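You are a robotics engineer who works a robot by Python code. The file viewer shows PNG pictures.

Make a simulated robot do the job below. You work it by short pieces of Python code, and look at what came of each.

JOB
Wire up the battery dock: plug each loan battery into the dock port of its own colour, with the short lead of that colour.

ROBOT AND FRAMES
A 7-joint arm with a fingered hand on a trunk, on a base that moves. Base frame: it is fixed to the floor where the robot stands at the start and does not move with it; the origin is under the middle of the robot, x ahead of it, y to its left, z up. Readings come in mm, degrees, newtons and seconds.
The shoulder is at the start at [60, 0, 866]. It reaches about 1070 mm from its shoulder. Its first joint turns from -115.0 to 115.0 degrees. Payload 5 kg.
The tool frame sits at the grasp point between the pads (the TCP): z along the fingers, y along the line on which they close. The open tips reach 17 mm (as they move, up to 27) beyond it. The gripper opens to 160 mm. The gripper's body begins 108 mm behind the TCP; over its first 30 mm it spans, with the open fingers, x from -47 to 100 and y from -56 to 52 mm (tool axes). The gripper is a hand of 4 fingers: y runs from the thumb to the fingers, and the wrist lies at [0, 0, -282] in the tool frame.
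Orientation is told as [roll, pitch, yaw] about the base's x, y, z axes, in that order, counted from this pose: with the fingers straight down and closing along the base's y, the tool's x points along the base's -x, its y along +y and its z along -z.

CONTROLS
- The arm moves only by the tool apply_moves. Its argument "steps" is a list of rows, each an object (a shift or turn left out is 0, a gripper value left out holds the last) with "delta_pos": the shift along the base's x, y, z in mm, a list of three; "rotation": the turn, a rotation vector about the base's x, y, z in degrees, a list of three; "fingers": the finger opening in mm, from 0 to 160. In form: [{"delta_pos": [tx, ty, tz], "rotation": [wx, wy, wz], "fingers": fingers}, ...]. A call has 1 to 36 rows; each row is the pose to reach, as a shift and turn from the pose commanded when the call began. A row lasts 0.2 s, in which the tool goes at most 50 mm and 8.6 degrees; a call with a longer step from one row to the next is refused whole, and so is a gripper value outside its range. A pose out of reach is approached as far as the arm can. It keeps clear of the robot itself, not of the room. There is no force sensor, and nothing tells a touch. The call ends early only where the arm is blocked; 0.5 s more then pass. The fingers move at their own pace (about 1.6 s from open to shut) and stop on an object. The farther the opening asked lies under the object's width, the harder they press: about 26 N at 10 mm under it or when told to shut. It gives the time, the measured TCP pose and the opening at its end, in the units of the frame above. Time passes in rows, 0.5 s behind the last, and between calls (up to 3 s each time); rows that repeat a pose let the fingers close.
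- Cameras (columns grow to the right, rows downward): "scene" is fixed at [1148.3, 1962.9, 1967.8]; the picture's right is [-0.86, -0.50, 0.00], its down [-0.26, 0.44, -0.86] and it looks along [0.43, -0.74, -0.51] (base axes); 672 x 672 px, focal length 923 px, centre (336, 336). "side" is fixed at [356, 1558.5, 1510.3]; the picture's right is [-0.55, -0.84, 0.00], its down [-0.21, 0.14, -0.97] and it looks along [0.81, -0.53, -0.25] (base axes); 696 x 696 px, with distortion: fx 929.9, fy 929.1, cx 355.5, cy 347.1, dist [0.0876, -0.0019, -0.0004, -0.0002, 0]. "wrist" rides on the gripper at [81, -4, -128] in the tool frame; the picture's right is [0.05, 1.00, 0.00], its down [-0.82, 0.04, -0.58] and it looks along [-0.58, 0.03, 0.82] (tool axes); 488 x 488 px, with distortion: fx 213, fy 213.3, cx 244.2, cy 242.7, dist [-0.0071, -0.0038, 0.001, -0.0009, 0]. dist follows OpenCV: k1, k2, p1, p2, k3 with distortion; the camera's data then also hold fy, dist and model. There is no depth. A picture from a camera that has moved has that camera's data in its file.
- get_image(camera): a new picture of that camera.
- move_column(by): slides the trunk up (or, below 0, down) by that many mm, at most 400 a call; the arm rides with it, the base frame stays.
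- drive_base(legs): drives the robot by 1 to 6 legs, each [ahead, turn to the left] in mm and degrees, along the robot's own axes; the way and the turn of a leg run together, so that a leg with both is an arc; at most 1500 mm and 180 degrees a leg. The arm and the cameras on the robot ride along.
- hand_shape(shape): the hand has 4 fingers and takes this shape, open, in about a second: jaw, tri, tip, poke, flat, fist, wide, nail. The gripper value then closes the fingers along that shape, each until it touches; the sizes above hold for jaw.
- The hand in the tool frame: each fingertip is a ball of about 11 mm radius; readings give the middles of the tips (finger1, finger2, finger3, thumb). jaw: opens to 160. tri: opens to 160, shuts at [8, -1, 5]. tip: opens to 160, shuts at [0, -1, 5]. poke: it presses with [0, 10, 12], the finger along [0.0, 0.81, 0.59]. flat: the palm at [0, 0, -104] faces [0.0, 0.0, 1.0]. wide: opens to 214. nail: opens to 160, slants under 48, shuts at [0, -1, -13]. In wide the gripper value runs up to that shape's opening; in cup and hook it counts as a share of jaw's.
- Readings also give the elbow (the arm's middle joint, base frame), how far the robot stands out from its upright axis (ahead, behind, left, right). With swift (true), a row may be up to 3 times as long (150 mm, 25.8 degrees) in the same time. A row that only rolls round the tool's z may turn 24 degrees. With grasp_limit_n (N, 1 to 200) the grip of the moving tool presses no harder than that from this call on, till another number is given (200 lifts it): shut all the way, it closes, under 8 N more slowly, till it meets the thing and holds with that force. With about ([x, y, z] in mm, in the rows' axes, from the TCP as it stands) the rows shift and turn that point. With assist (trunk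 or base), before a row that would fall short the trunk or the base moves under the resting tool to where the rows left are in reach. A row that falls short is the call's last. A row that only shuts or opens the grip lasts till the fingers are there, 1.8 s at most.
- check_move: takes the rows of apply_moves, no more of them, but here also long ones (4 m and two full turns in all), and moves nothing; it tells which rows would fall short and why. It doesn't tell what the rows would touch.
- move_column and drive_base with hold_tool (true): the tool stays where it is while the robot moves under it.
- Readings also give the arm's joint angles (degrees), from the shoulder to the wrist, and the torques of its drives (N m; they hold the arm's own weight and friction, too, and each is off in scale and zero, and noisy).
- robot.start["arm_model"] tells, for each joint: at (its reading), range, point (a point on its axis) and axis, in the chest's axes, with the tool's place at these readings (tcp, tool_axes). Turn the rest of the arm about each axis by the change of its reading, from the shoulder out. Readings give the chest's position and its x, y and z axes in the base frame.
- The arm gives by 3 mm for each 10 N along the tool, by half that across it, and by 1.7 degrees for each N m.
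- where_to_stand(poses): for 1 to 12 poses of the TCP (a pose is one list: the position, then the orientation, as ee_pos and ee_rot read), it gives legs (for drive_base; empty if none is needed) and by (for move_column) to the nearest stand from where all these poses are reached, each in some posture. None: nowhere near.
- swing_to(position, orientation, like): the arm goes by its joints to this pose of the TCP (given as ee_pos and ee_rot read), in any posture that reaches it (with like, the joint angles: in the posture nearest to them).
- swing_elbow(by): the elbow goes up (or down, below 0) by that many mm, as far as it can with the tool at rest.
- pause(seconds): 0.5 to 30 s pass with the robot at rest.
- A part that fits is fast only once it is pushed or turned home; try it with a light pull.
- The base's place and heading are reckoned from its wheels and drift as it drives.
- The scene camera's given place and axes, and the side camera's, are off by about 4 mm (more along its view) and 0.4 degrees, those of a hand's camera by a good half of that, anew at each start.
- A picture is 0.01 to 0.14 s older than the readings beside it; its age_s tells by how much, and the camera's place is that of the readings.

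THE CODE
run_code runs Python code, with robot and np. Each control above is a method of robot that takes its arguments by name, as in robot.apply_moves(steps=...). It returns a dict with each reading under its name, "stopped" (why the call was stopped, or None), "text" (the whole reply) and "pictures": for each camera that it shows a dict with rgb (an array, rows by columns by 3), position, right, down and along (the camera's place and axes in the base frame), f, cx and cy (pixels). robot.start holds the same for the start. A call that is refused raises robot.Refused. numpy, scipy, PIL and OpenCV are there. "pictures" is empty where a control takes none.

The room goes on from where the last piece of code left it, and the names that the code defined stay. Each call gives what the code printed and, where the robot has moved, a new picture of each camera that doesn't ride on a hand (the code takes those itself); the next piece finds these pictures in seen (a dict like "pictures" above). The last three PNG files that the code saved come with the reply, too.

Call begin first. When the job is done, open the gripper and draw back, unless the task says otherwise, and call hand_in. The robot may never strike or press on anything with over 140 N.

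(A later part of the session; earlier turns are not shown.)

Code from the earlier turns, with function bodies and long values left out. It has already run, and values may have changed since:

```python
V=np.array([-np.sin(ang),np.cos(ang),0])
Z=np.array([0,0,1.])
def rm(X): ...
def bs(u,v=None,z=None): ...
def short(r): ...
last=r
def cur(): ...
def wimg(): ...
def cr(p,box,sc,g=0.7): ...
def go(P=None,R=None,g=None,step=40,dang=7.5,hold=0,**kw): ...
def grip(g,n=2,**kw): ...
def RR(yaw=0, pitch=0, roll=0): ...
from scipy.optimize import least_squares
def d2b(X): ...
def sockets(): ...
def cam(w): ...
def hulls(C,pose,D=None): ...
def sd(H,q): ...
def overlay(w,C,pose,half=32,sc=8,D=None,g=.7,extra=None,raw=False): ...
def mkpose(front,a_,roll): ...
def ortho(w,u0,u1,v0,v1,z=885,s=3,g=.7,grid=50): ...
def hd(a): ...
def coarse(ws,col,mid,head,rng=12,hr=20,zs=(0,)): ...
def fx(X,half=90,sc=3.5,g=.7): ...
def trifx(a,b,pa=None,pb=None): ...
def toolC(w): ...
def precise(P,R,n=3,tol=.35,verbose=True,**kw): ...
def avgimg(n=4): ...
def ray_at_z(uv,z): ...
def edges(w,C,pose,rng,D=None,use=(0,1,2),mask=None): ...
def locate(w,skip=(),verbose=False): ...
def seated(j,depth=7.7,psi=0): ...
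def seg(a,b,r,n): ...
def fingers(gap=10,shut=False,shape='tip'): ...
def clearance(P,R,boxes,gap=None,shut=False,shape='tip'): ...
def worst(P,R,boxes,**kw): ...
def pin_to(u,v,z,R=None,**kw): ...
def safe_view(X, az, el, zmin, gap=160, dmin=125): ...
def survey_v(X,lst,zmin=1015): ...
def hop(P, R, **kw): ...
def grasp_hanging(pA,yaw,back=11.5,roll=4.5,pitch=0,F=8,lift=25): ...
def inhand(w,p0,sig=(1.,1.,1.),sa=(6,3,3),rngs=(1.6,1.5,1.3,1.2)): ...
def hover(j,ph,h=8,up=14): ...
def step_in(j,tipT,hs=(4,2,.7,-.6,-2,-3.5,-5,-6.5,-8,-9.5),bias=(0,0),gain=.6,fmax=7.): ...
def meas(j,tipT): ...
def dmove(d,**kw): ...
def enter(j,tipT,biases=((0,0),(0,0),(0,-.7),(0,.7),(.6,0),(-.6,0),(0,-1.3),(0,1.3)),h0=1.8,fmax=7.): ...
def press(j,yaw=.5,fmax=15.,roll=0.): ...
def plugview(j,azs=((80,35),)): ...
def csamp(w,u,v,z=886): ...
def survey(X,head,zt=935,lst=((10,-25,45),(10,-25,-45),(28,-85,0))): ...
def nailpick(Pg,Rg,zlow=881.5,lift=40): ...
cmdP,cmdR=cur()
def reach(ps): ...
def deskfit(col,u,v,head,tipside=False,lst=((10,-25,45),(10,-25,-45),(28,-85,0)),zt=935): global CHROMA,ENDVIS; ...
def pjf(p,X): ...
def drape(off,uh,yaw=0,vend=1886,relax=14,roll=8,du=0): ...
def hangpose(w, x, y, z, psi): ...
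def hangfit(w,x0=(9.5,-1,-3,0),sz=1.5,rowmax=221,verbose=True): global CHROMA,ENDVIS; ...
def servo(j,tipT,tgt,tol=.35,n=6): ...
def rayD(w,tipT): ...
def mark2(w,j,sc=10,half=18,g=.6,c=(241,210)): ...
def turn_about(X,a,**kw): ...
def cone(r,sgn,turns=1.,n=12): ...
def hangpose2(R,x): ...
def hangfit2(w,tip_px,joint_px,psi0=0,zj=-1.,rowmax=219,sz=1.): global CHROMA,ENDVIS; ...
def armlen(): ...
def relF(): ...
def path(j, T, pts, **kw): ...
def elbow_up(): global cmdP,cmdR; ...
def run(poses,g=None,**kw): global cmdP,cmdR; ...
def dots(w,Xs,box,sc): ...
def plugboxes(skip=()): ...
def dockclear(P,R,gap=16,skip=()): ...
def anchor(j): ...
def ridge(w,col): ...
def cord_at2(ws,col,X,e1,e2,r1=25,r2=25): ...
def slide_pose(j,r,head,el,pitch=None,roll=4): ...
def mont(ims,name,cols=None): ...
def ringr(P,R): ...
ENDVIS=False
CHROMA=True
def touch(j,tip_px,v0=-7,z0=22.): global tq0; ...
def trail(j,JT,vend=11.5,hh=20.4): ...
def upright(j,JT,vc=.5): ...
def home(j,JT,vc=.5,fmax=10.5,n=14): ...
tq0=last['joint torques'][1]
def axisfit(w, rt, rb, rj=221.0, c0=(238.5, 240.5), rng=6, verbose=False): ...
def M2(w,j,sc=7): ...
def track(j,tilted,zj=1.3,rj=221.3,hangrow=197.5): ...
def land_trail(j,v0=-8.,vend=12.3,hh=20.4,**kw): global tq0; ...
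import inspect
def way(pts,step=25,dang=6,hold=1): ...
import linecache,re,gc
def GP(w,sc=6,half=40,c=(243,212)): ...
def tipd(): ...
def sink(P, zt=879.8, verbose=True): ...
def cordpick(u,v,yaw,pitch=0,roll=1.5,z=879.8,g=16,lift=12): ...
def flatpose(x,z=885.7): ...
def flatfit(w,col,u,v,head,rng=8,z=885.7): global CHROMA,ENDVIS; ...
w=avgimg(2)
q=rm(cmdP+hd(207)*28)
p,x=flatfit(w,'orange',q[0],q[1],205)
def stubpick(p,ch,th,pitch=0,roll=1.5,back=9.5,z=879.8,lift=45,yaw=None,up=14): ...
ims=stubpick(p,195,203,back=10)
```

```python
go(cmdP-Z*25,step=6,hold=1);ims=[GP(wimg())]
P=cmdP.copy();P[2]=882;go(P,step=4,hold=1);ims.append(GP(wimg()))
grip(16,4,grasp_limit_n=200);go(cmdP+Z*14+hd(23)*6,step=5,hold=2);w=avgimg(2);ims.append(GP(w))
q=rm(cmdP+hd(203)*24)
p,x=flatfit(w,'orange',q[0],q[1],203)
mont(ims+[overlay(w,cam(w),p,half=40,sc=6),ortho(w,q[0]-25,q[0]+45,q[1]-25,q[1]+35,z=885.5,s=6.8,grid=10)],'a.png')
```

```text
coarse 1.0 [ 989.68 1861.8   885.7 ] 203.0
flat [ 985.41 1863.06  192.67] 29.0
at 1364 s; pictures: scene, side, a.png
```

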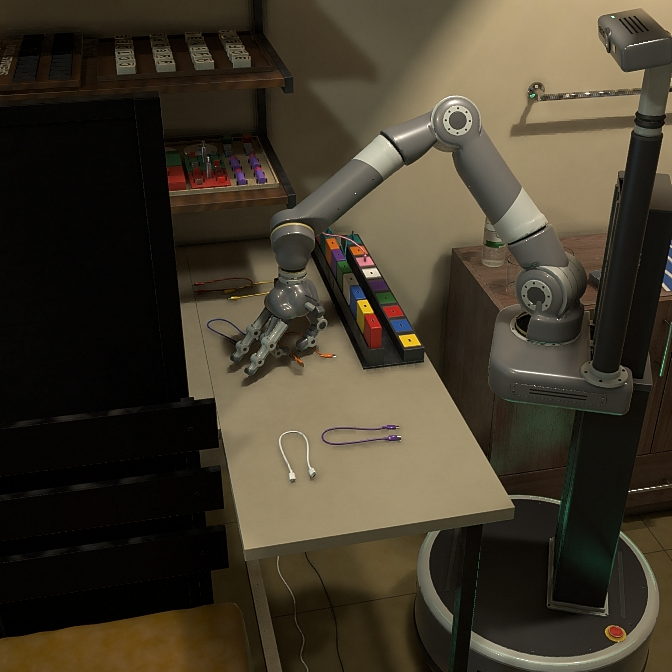

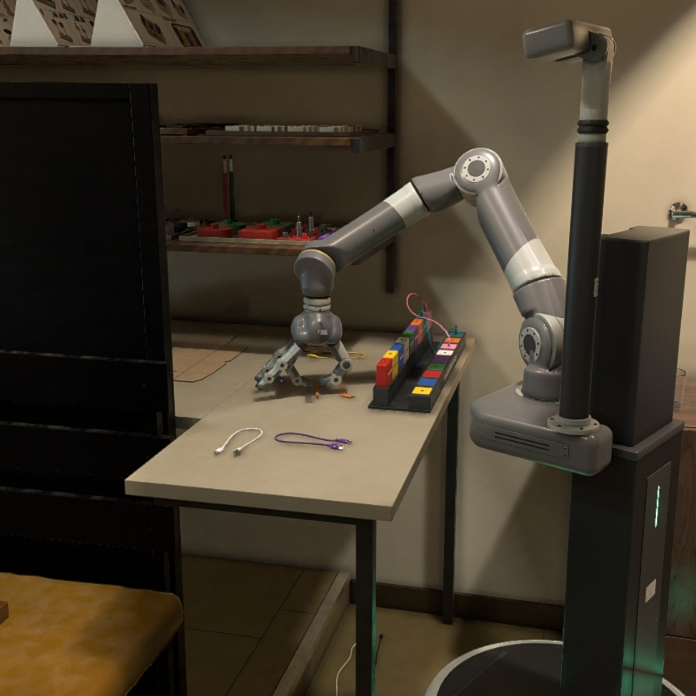

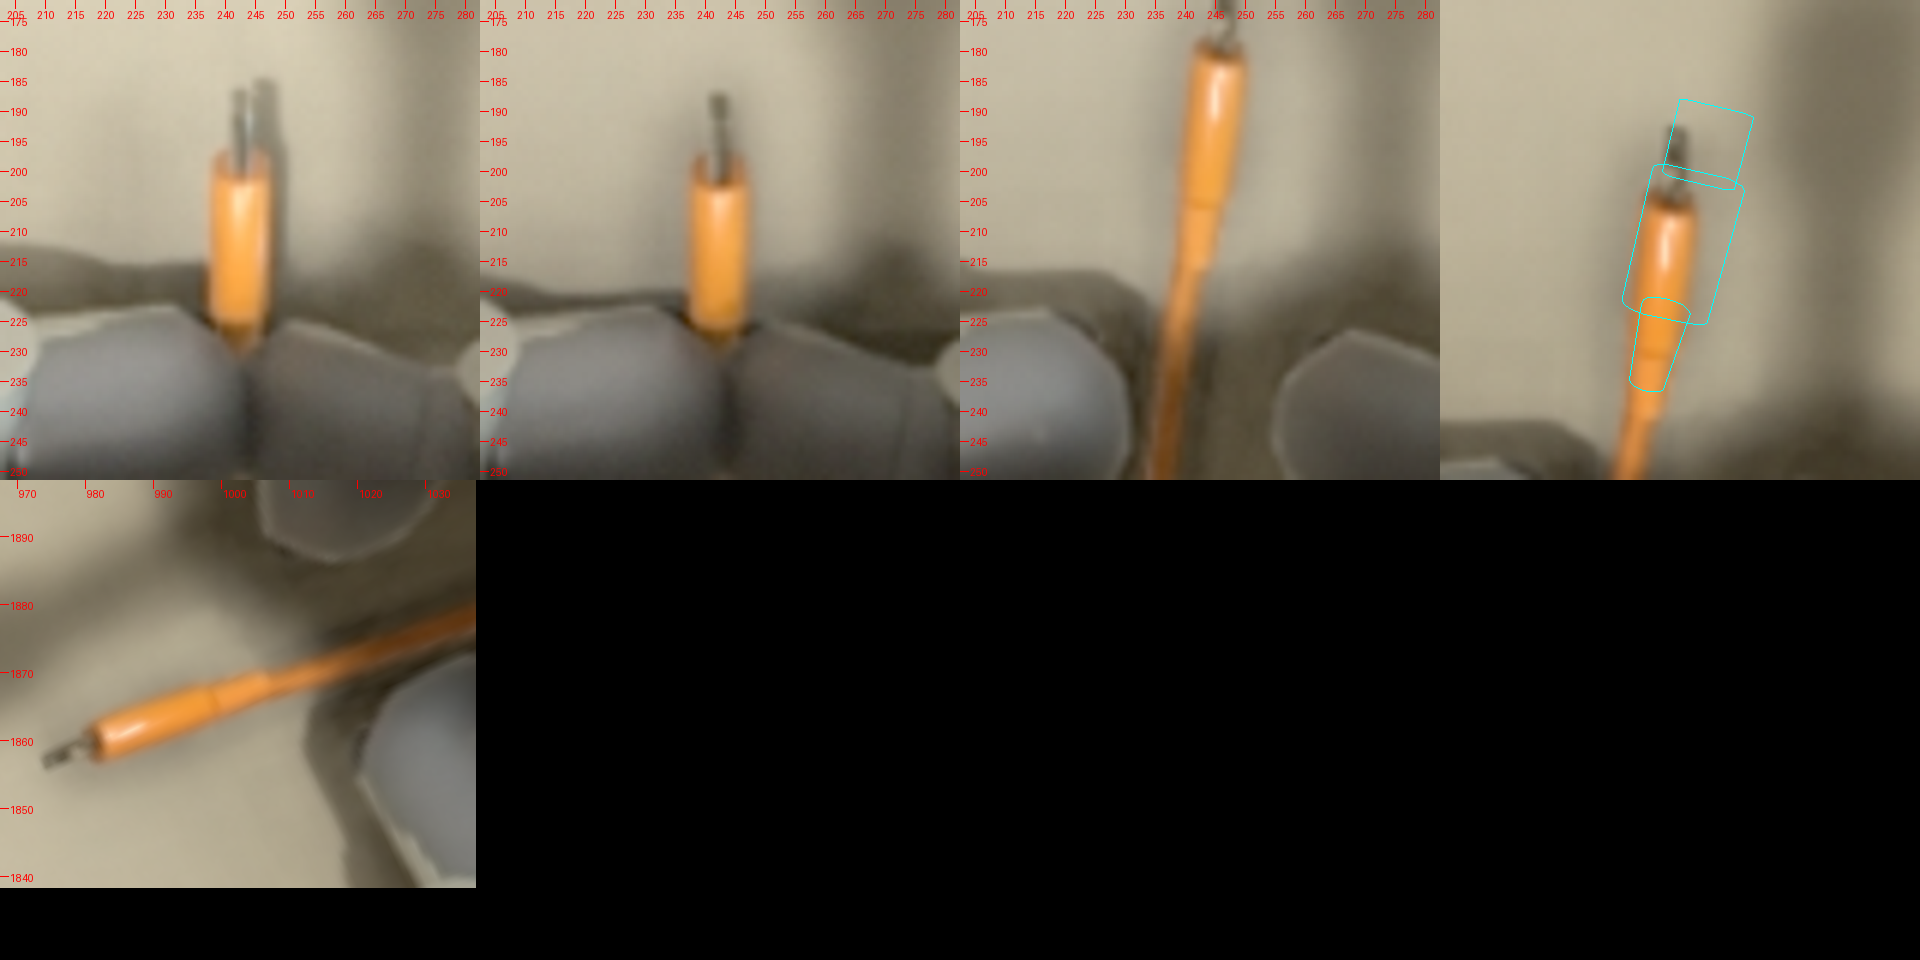

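```python
P=bs(988.5,1862.5,887)
go(P+Z*10,step=8);go(P,step=4,hold=1);ims=[GP(wimg())]
go(P+hd(113)*11,step=2.5,hold=1);ims.append(GP(wimg()))
go(cmdP-hd(113)*4+Z*14,step=5);go(bs(1012,1874,896),step=8,hold=2);w=avgimg(2);ims.append(GP(w))
q=rm(cmdP+hd(203)*24)
p,x=flatfit(w,'orange',q[0],q[1],197)
mont(ims+[overlay(w,cam(w),p,half=40,sc=6),ortho(w,q[0]-25,q[0]+45,q[1]-25,q[1]+35,z=885.5,s=6.8,grid=10)],'a.png')
```

```text
coarse 1.0 [ 988.55 1863.16  885.7 ] 202.0
flat [ 988.18 1861.45  204.18] 32.2
at 1371 s; pictures: scene, side, a.png
```

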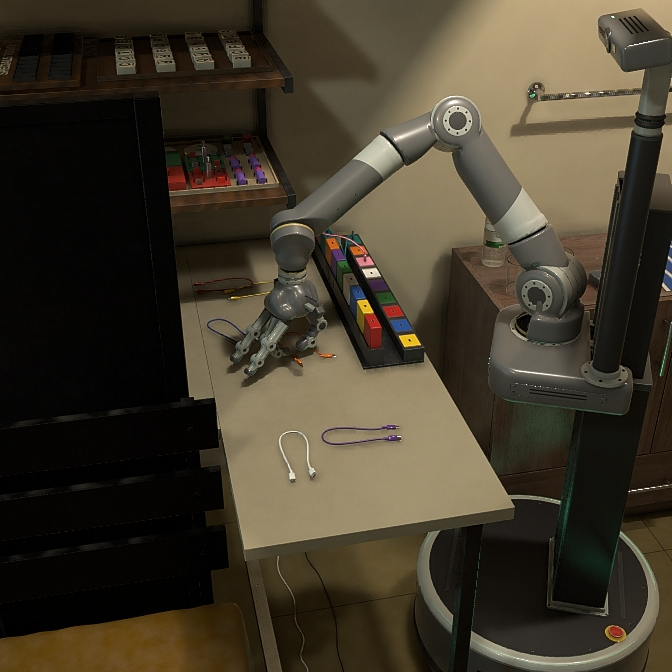

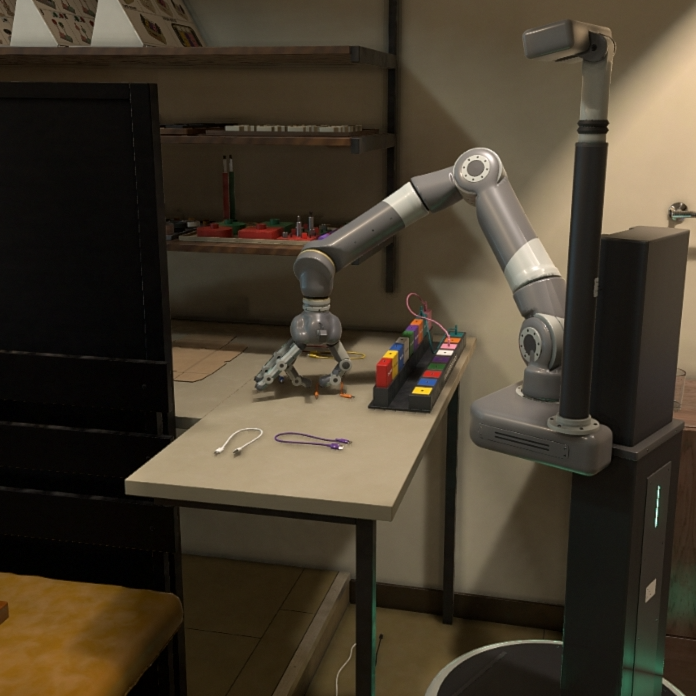

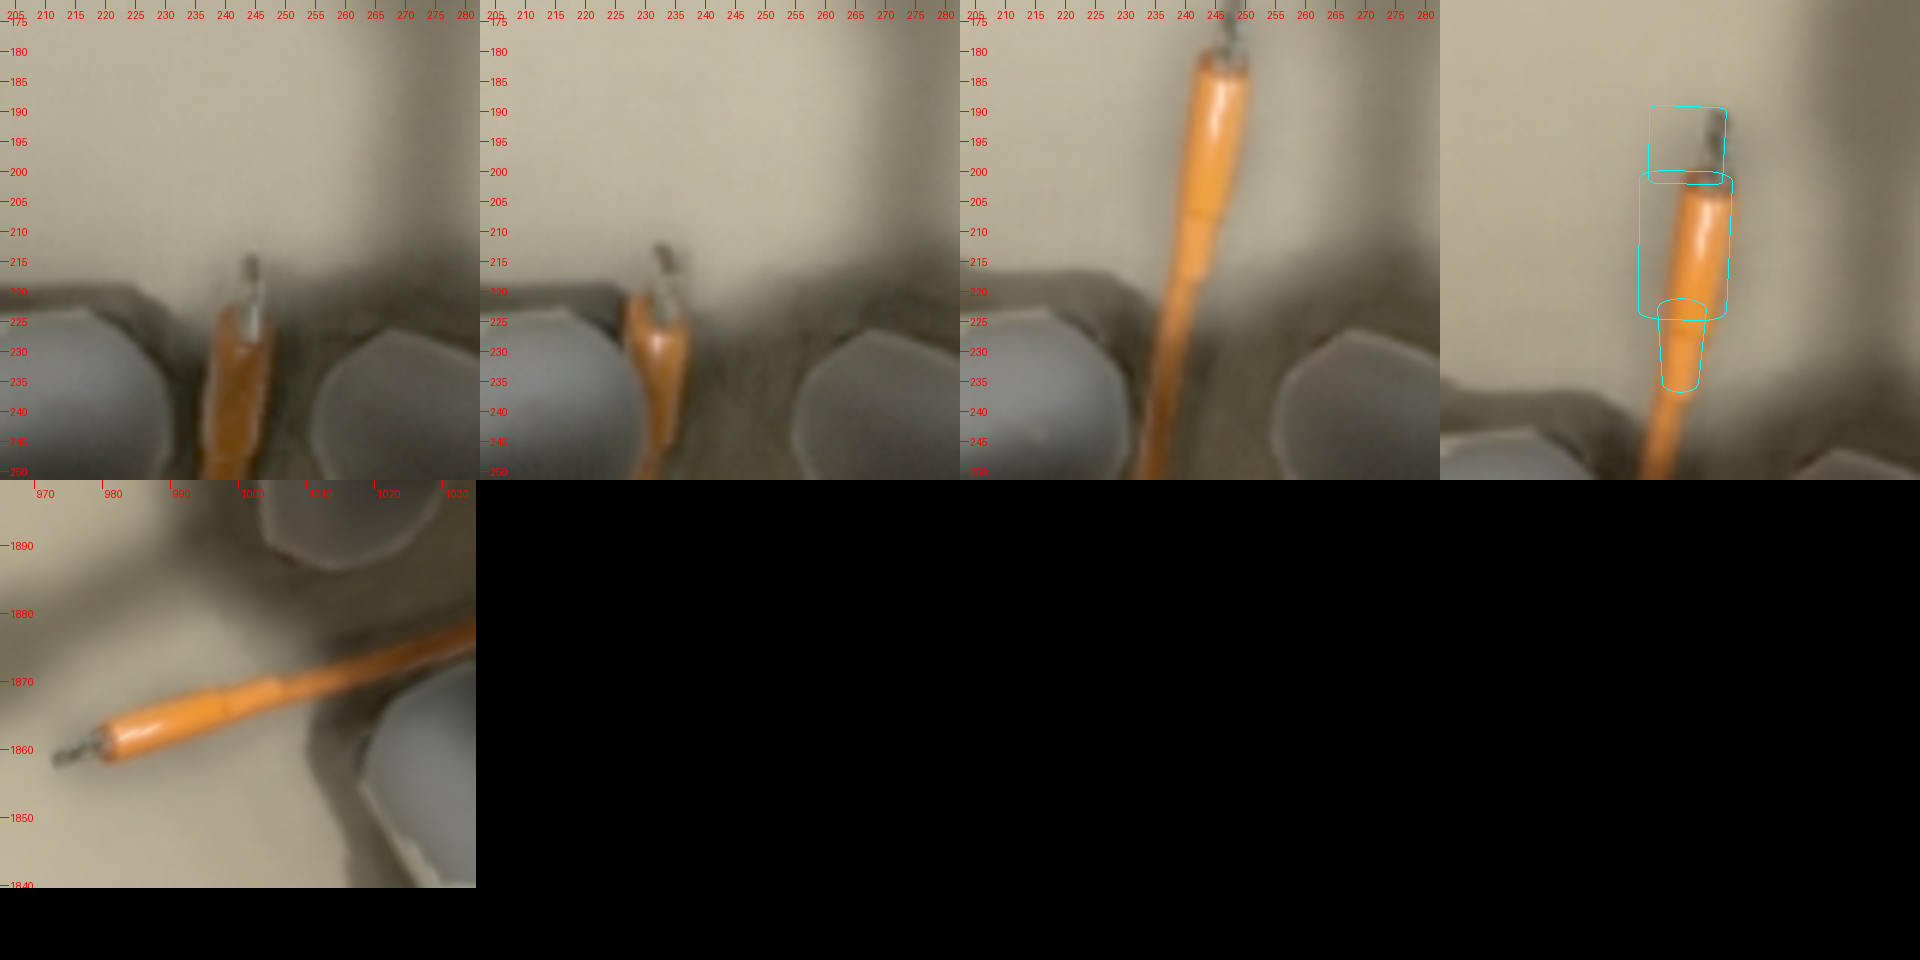

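```python
P=bs(988.5,1863.5,887)
go(P+Z*10,step=8);go(P,step=4,hold=1);ims=[]
go(P+hd(113)*19,step=3,hold=1);ims.append(GP(wimg()))
go(cmdP-hd(113)*3+Z*14,step=5);go(bs(1010,1879,896),step=8,hold=2);w=avgimg(2);ims.append(GP(w))
q=rm(cmdP+hd(203)*24)
p,x=flatfit(w,'orange',q[0],q[1],192)
mont(ims+[overlay(w,cam(w),p,half=40,sc=6),ortho(w,q[0]-25,q[0]+45,q[1]-25,q[1]+35,z=885.5,s=6.8,grid=10)],'a.png')
```

```text
coarse 1.0 [ 985.71 1871.66  885.7 ] 192.0
flat [ 985.25 1870.43  196.64] 34.6
at 1377 s; pictures: scene, side, a.png
```

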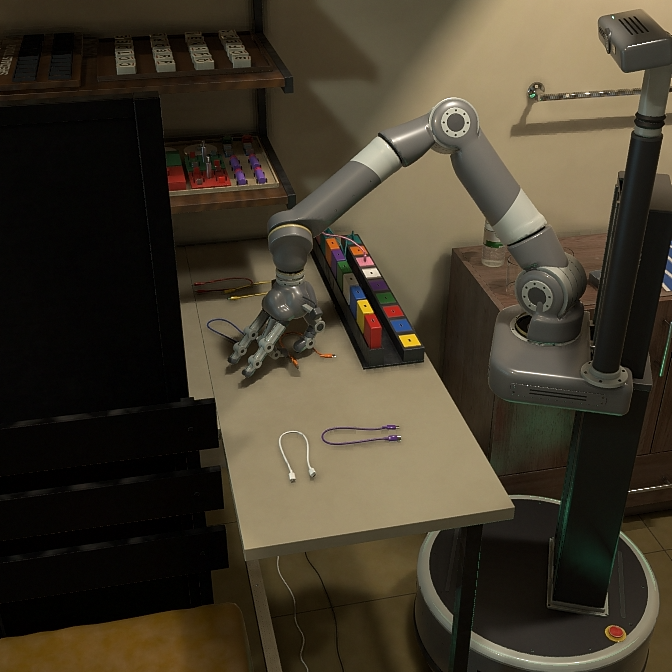

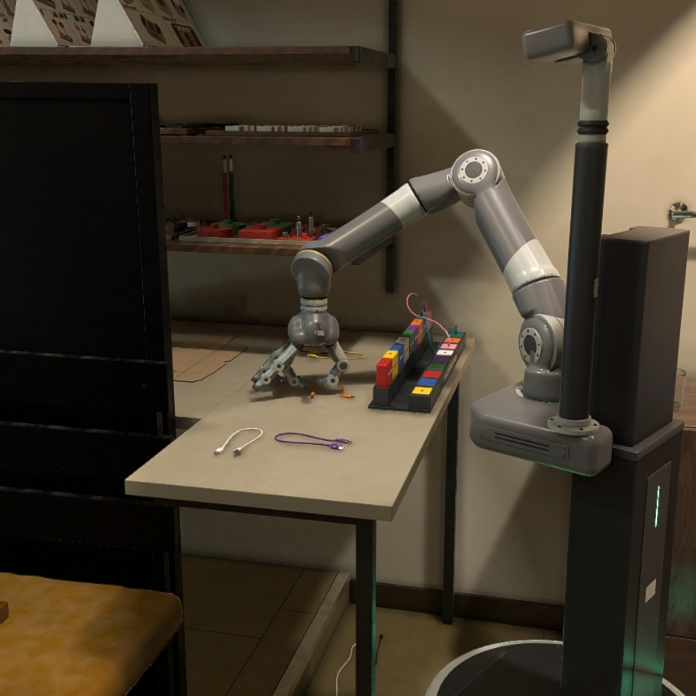

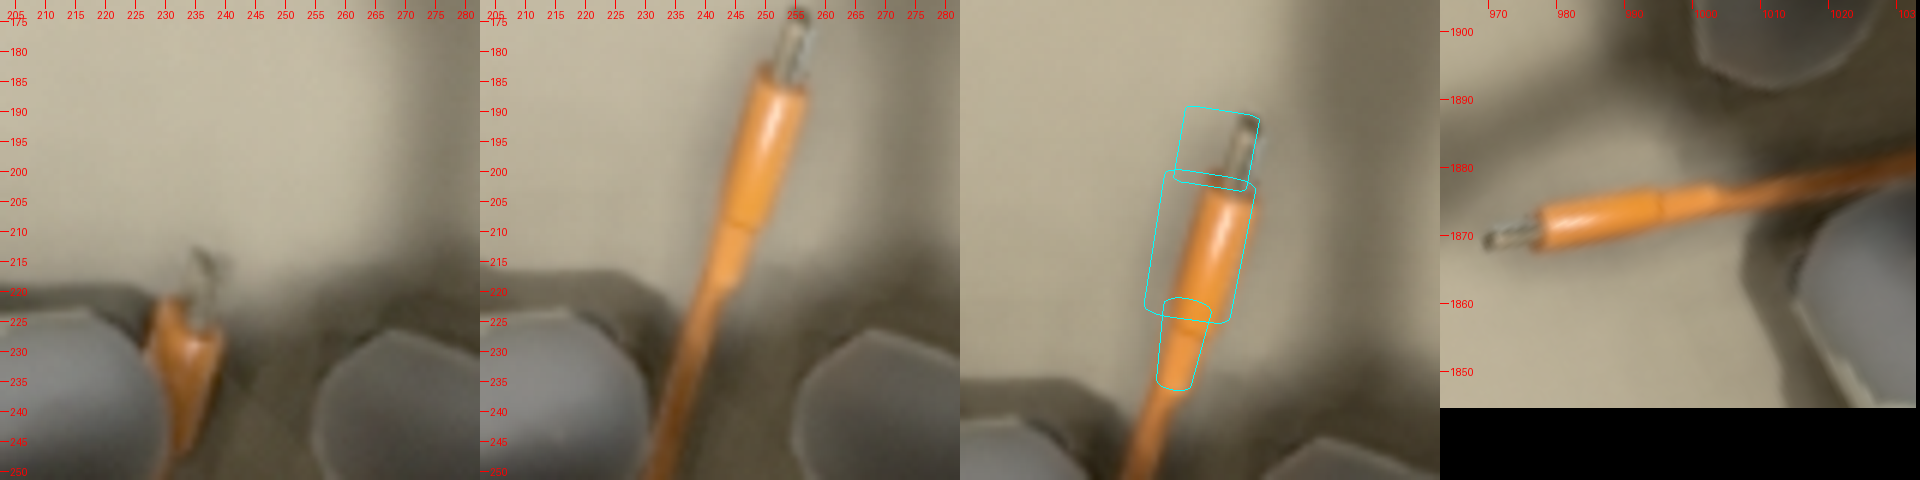

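```python
P=bs(986,1872.5,888.6)
go(P+Z*10,RR(-80,0,1.5),step=8);sink(P,888.6);ims=[]
go(cmdP+hd(100)*20,step=3,hold=1);ims.append(GP(wimg()))
go(cmdP-hd(113)*3+Z*14,step=5);go(bs(1010,1884,896),step=8,hold=2);w=avgimg(2);ims.append(GP(w))
q=rm(cmdP+hd(190)*24)
p,x=flatfit(w,'orange',q[0],q[1],185)
mont(ims+[overlay(w,cam(w),p,half=40,sc=6),ortho(w,q[0]-25,q[0]+45,q[1]-25,q[1]+35,z=885.5,s=6.8,grid=10)],'a.png')
```

```text
sunk [ 986.1  1871.34  889.  ] cmd [ 986.76 1872.35  889.3 ] tq -21.55
coarse 1.0 [ 984.9  1881.19  885.7 ] 180.0
flat [ 985.42 1880.28  183.83] 75.1
at 1384 s; pictures: scene, side, a.png
```

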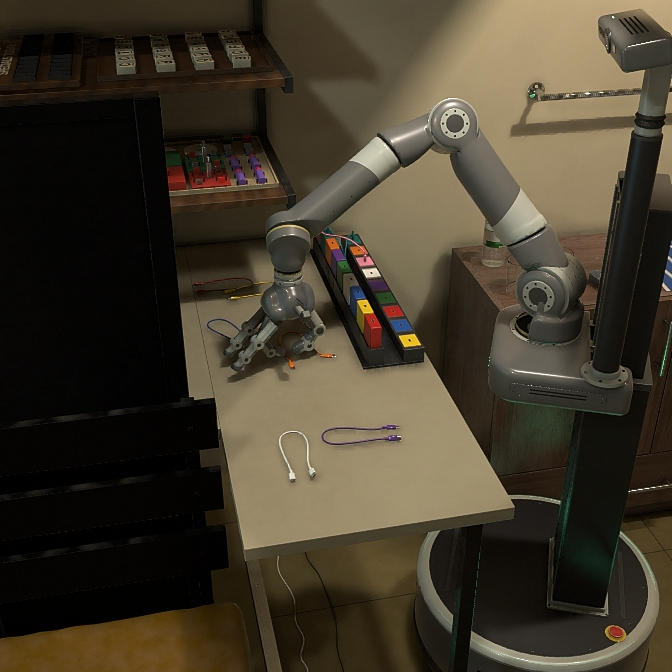

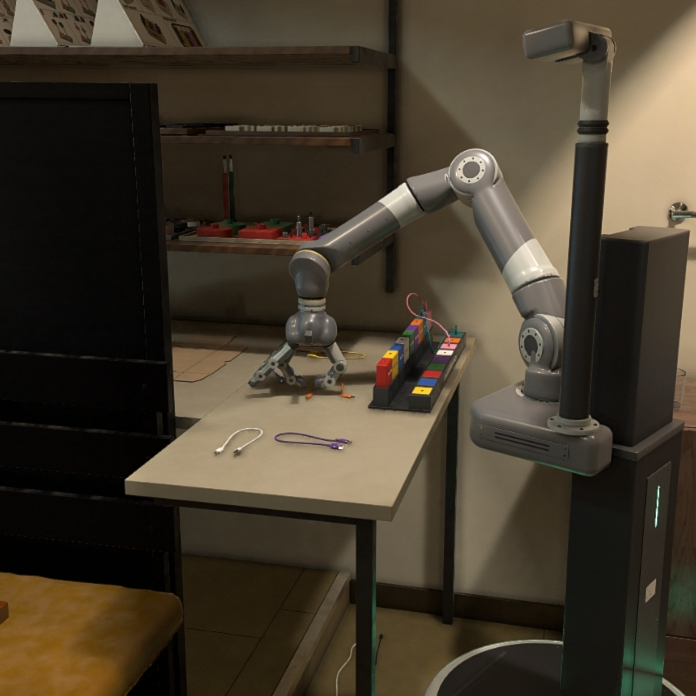

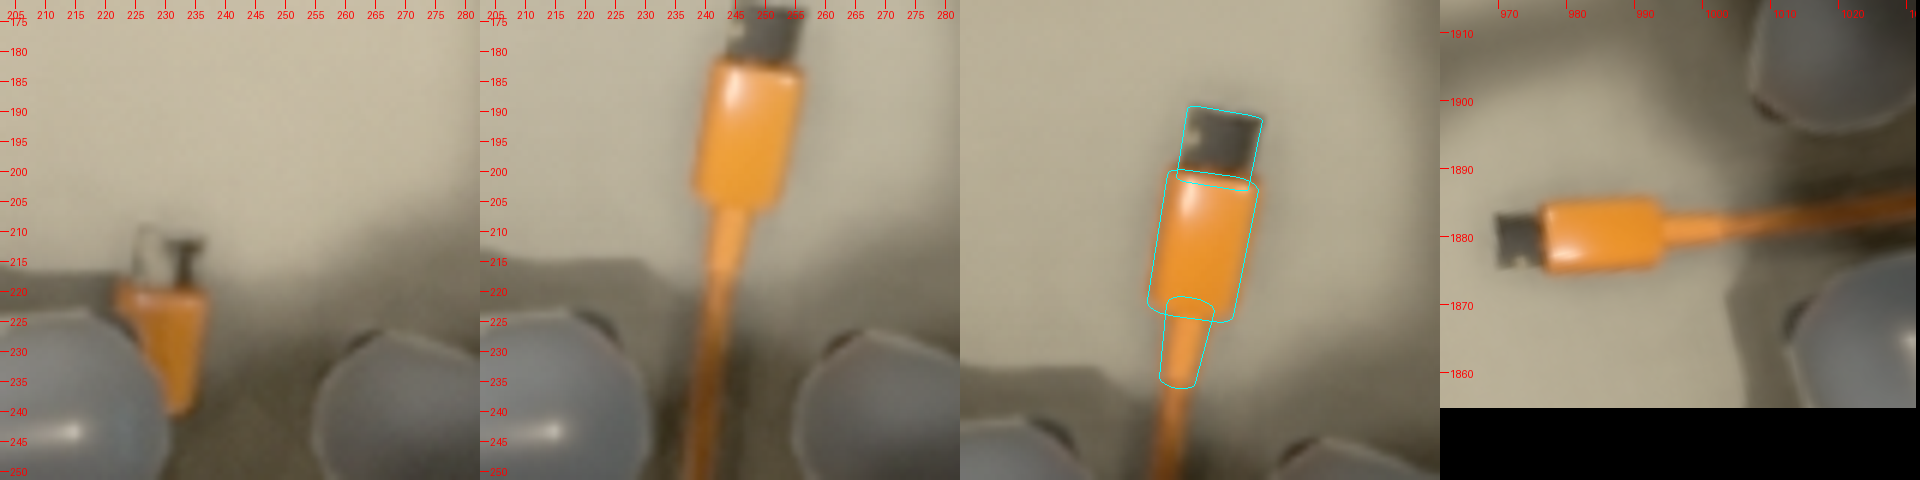

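```python
ims=stubpick(p,186,185,back=12.5,lift=12);go(cmdP+Z*30,step=5,hold=3);ims.append(GP(wimg()));mont(ims,'a.png');mont(fx(cmdP,half=25,sc=10),'f.png')
```

```text
yaw -85 (('desk', -6.2, [0, -26, -2]), ('desk', -15.6, [-30, 100, 4]), ('shelf1', 163.8, [0, 0, -290]))
sunk [1005.74 1881.9   879.3 ] cmd [1005.74 1883.4   879.7 ] tq -22.26
want [1005.53 1882.2   879.8 ]
shut 18.6 [1006.13 1882.76  878.9 ] -21.62
lifted 18.6
at 1394 s; pictures: scene, side, a.png, f.png
```

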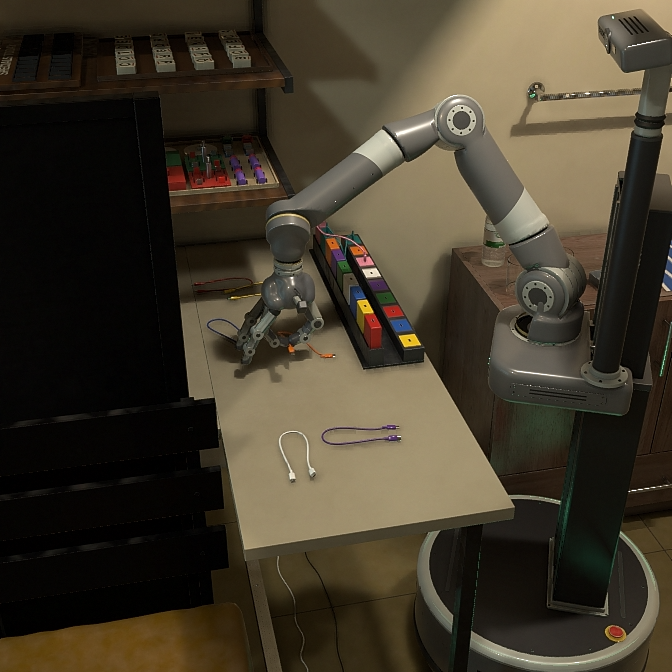

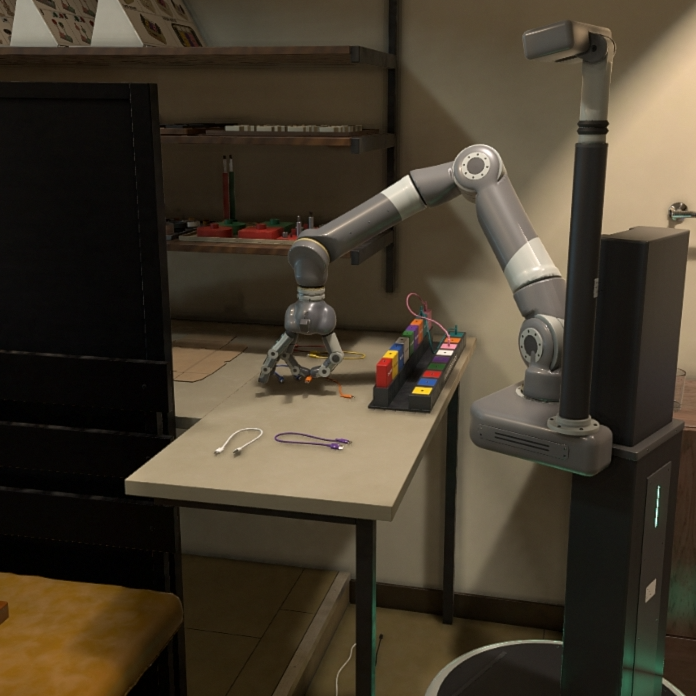

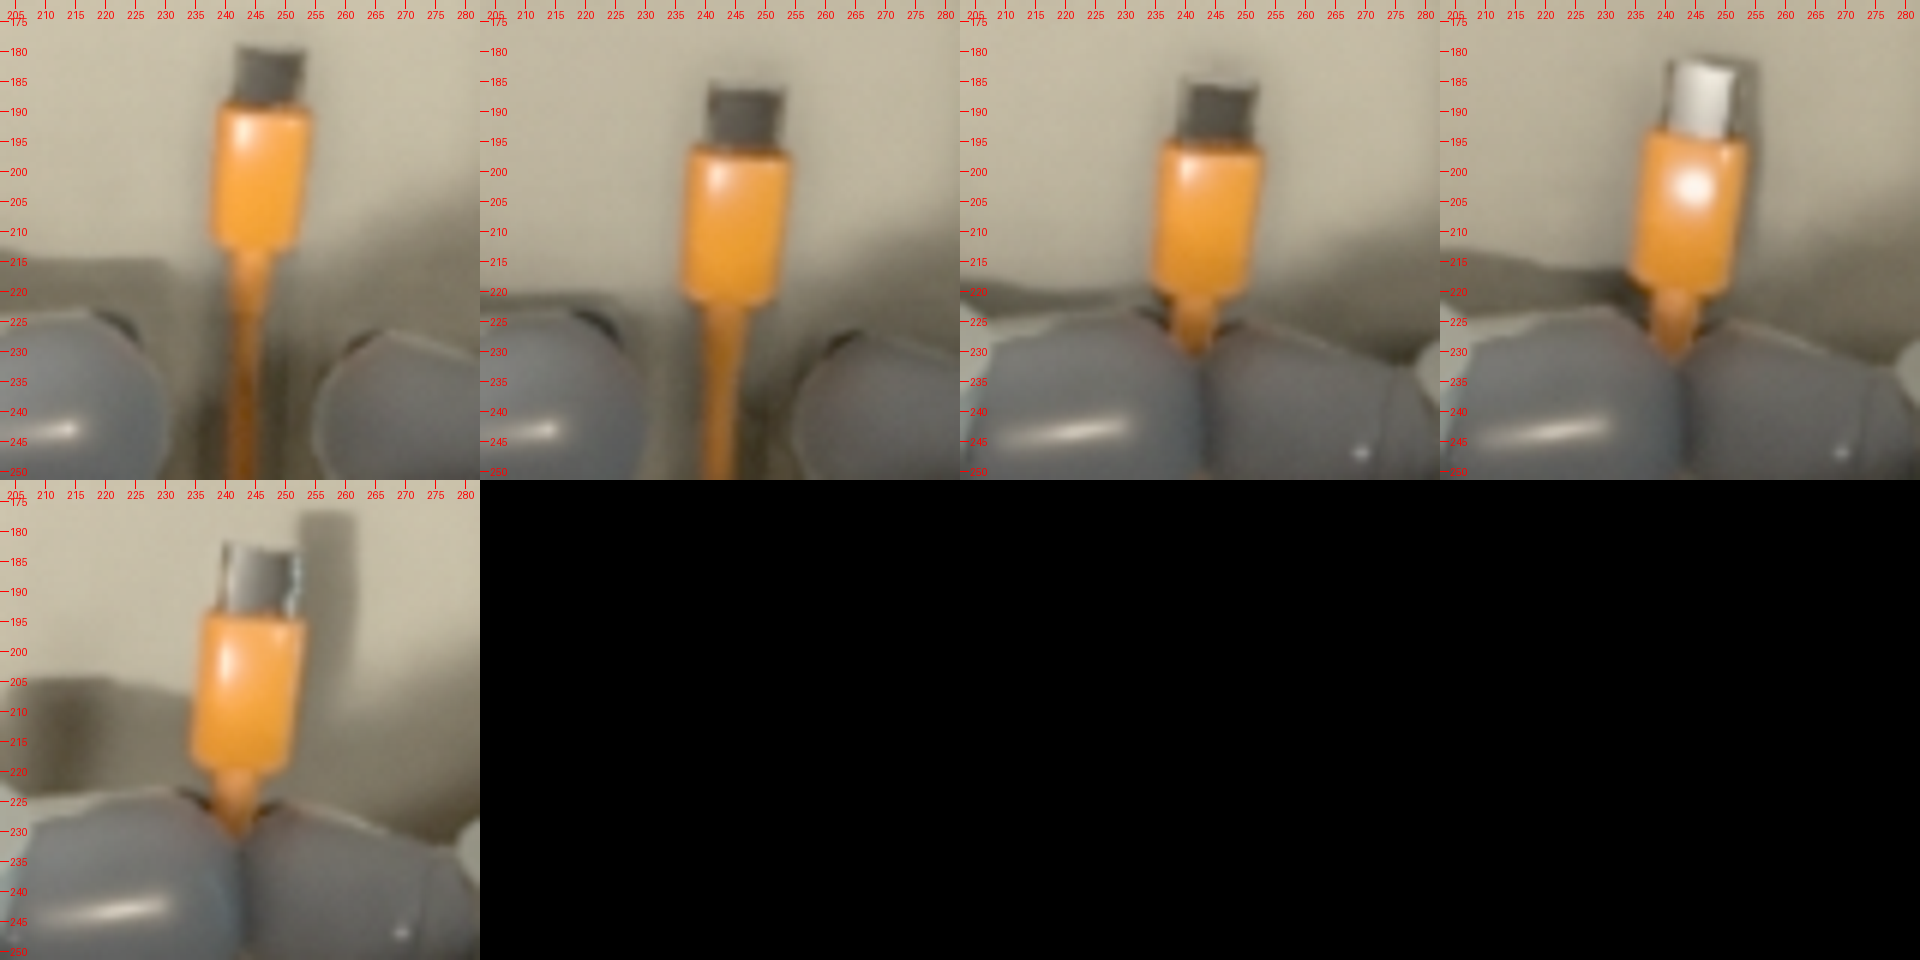

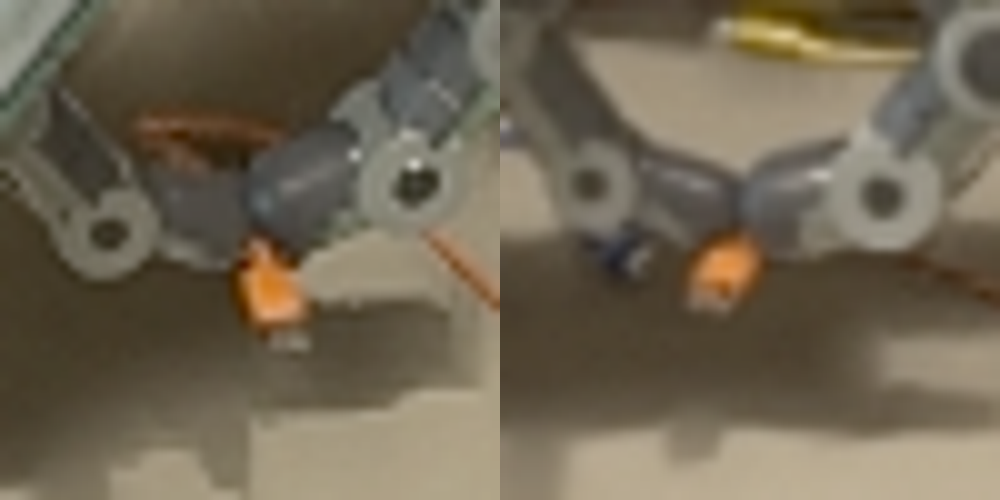

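```python
way([(bs(1030,1850,975),RR(-50,5,3)),(bs(1080,1815,995),RR(-15,10,5))],step=20,dang=5,hold=2);ims=[GP(wimg())];print(tipd())
way([(bs(1150,1790,1000),RR(0,17,8)),(bs(1230,1772,1000),RR(0,20,10)),(bs(1303,1765,1000),RR(0.5,20,10))],step=20,hold=2)
w=avgimg(2);locate(w,verbose=True);s=robot.get_image(camera='side')['pictures']['side']
print(rm(toolC(w)[0]),last['joint angles'],tipd())
mont(ims+[GP(w),w['rgb'],cr(s['rgb'],(300,280,440,420),3.4)],'a.png')
```

```text
18.6
loc [12, 15] 1 [ 0.66  0.91 -0.46] [ 0.03 -0.   -0.09] res [0.04 0.02]
[1302.9  1764.53 1000.1 ] [77.6, 45.9, 74.4, 93.1, -47.5, 74.4, -140.6] 18.6
at 1403 s; pictures: scene, side, a.png
```

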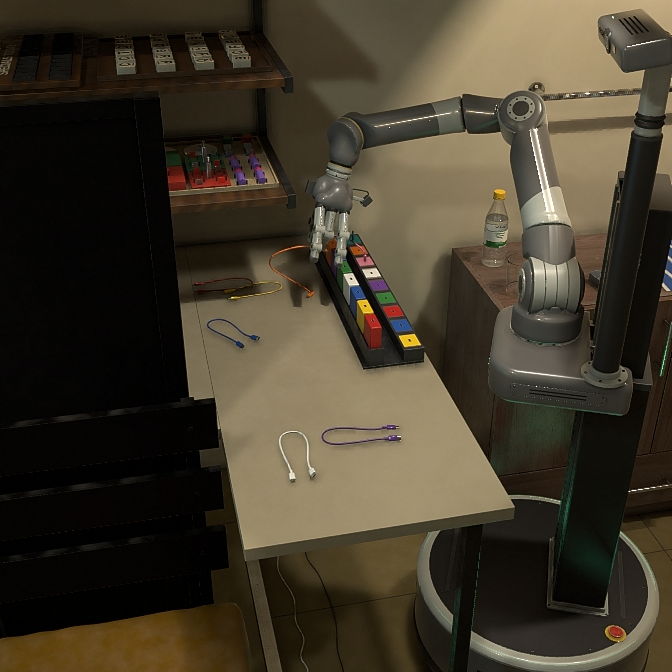

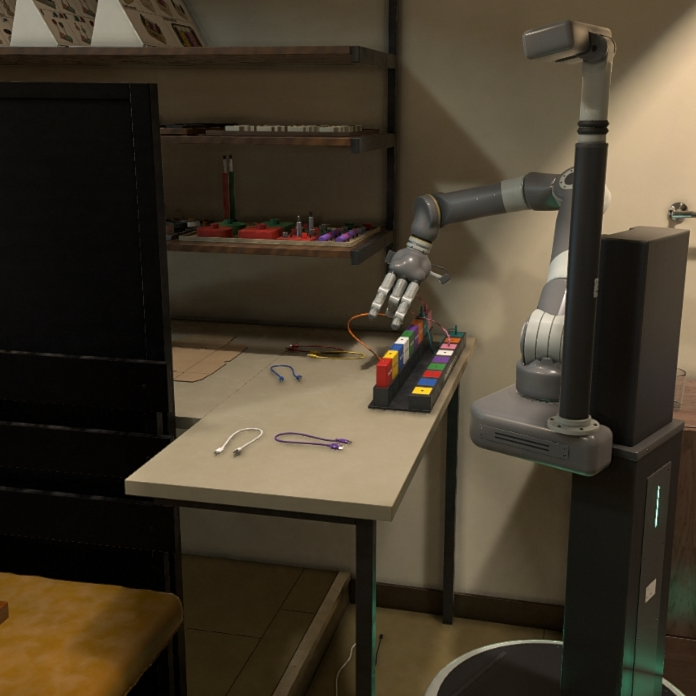

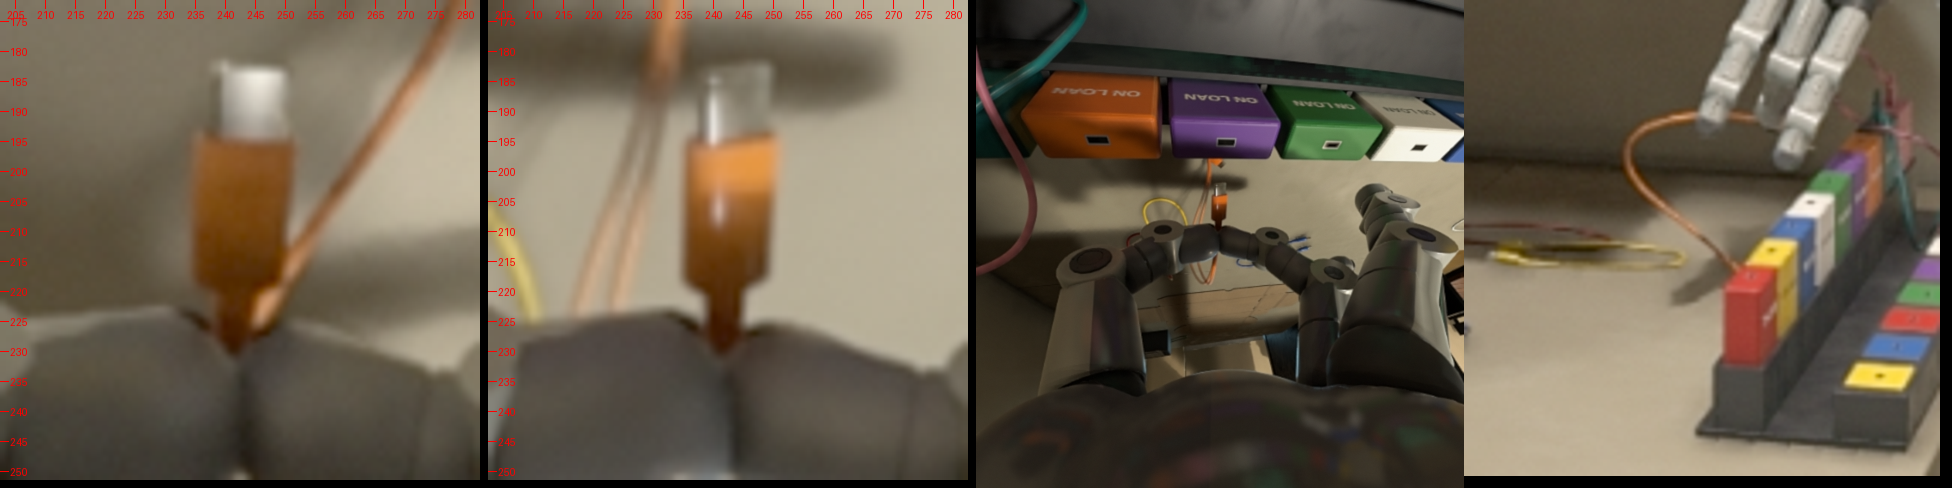

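```python
def nudge(jb,ex=3,n=6,du=0,z0=992):
    global tq0
    Rh=RR(0.5,20,10);S=rm(d2b(sockets()[jb]))
    P0_=bs(S[0]+du,S[1]+12.3+31+ex,z0);print(dockclear(P0_,Rh,gap=2),dockclear(P0_-V*24+Z*9,Rh,gap=2))
    go(P0_,Rh,step=8,dang=4,hold=1);w=precise(P0_,Rh,n=2,verbose=False);ims=[GP(w,6,26,(243,205))];t0=np.array(last['joint torques'])
    for k in range(n):
        go(cmdP-V*4+Z*(0 if k<1 else 1.8),step=2,hold=1);ims.append(GP(wimg(),6,26,(243,205)));print((np.array(last['joint torques'])-t0).round(1))
    go(cmdP+V*12,step=3,hold=2);ims.append(GP(wimg(),6,26,(243,205)))
    go(cmdP+V*4+Z*20,step=4,hold=4);ims.append(GP(wimg(),6,26,(243,205)));print(tipd())
    return ims
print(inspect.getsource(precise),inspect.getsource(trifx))
ims=nudge(14);mont(ims,'a.png')
```

```text
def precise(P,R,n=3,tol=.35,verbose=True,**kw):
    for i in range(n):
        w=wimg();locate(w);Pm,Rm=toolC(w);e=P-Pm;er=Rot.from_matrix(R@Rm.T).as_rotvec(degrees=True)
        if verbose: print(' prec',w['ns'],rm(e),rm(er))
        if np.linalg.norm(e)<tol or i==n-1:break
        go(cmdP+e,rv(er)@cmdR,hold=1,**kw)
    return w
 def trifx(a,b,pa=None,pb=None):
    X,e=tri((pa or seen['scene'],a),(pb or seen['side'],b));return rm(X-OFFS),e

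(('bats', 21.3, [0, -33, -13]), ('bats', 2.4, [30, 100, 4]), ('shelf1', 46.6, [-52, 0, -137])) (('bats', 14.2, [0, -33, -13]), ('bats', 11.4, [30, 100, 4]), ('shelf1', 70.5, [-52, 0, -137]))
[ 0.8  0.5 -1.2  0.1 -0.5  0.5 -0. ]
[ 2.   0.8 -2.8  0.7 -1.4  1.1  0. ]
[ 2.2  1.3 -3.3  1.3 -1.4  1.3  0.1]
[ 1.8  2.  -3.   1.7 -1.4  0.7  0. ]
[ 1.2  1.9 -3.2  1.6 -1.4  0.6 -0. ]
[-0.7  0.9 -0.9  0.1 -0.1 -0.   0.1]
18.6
at 1417 s; pictures: scene, side, a.png
```

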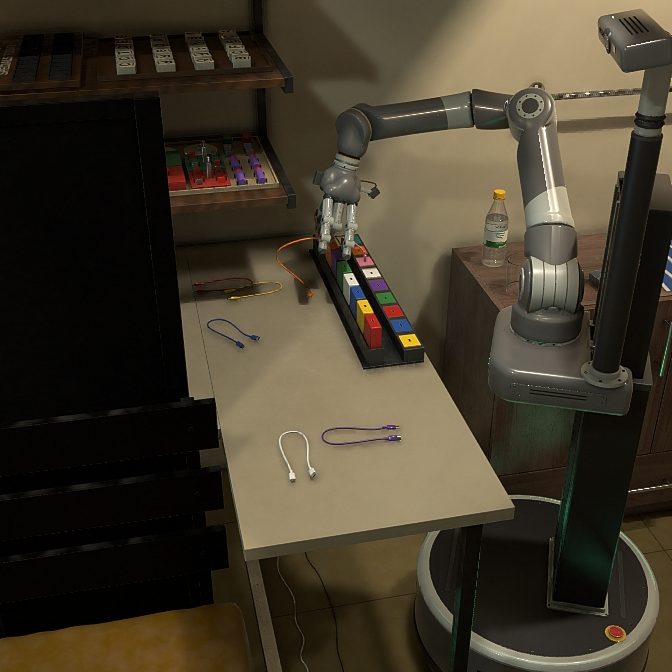

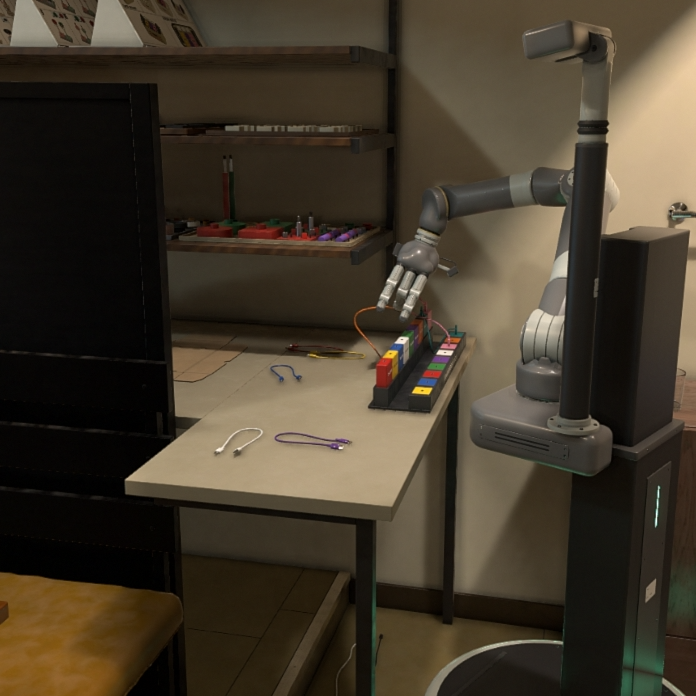

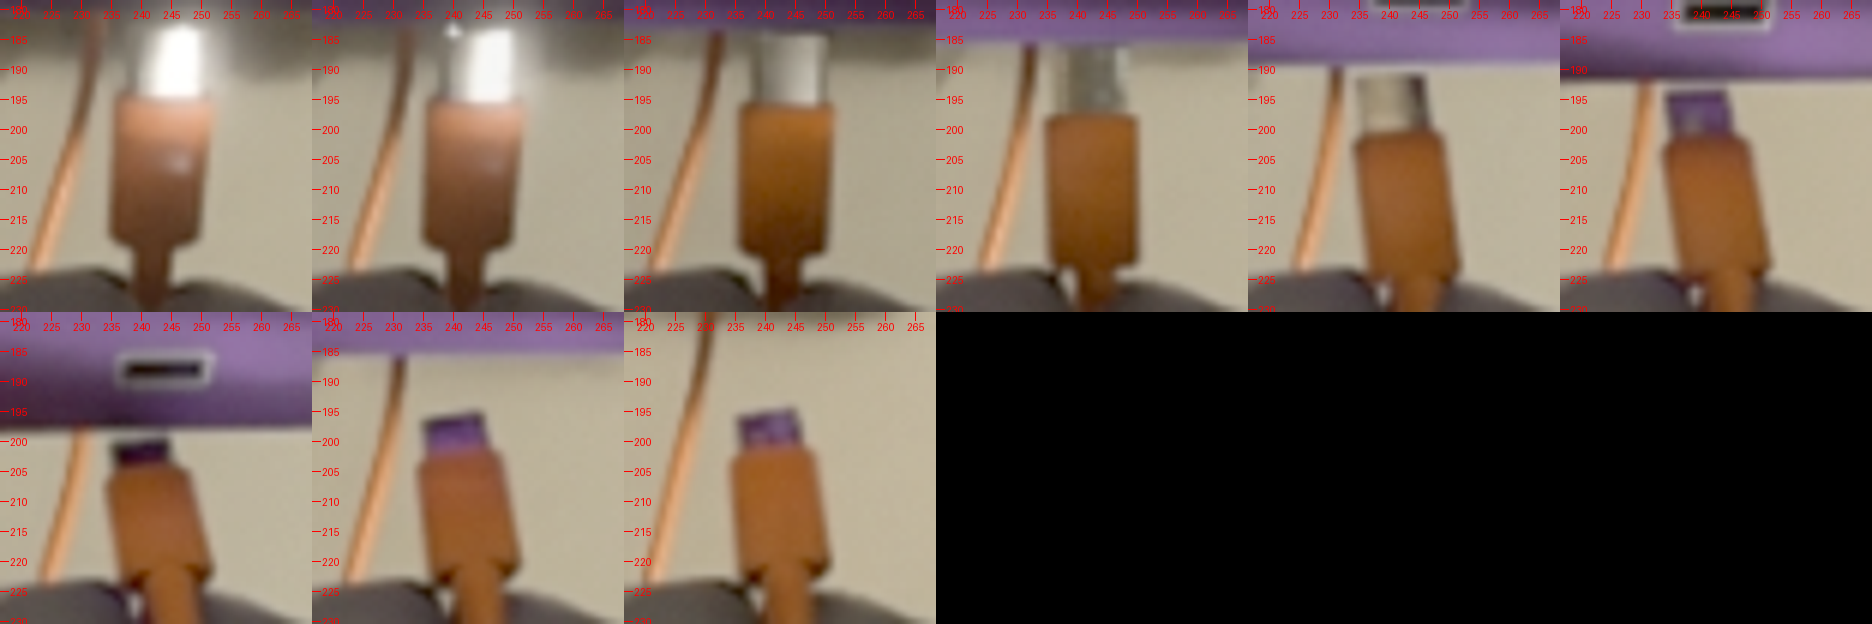

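```python
AX0=[240.,242.5]
_axisfit0=axisfit
def axisfit(w,rt,rb,**kw): return _axisfit0(w,rt,rb,c0=tuple(AX0),**kw)
def over(j,yaw=-2,pitch=17,roll=7,h=34,v0=-6):
    R=RR(yaw,pitch,roll);P=d2b(sockets()[j]+np.array([0,v0,h]))-R@np.array([8.,-1,1.3])
    print(dockclear(P,R,2),dockclear(P-Z*(h-12)+V*6,R,2,skip=(j,)))
    return P,R
j=15;P,R=over(j)
go(cmdP+Z*(P[2]+6-cmdP[2]),step=8);go(P+Z*6,R,step=10,dang=3);go(P,step=4,hold=3)
w,J,Tp=track(j,False);print(J,Tp,w['ax'],w['ns']);short(last)
mont([M2(w,j,10),w['rgb']],'a.png')
```

```text
(('plug16', 25.9, [0, -33, -13]), ('plug16', 25.9, [0, -33, -13]), ('shelf1', 84.6, [-52, 0, -137])) (('plug16', 10.4, [0, -47, -30]), ('bats', 4.9, [30, 100, 4]), ('shelf1', 78.6, [-52, 0, -137]))
[ 1.07 -6.54 33.86] [-2.01 -7.34 10.76] ((np.float64(242.49999999999952), 197.5), (np.float64(241.19999999999987), 221.0)) (4, 148)
{'stopped': None, 'clock': 1420.6, 'ee_pos': [2184.0, 161.3, 1018.7], 'ee_rot': [6.8, -16.6, 40.8], 'finger_gap': 0.2, 'joint angles': [80.8, 44.2, 71.7, 87.7, -50.5, 80.7, -146.9], 'robot x, y, heading': [1536.9, 239.5, 18.1], 'elbow': [1757.9, 25.9, 1330.8], 'chest position': [1538.2, 240.1, 1062.9]}
at 1421 s; pictures: scene, side, a.png
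```

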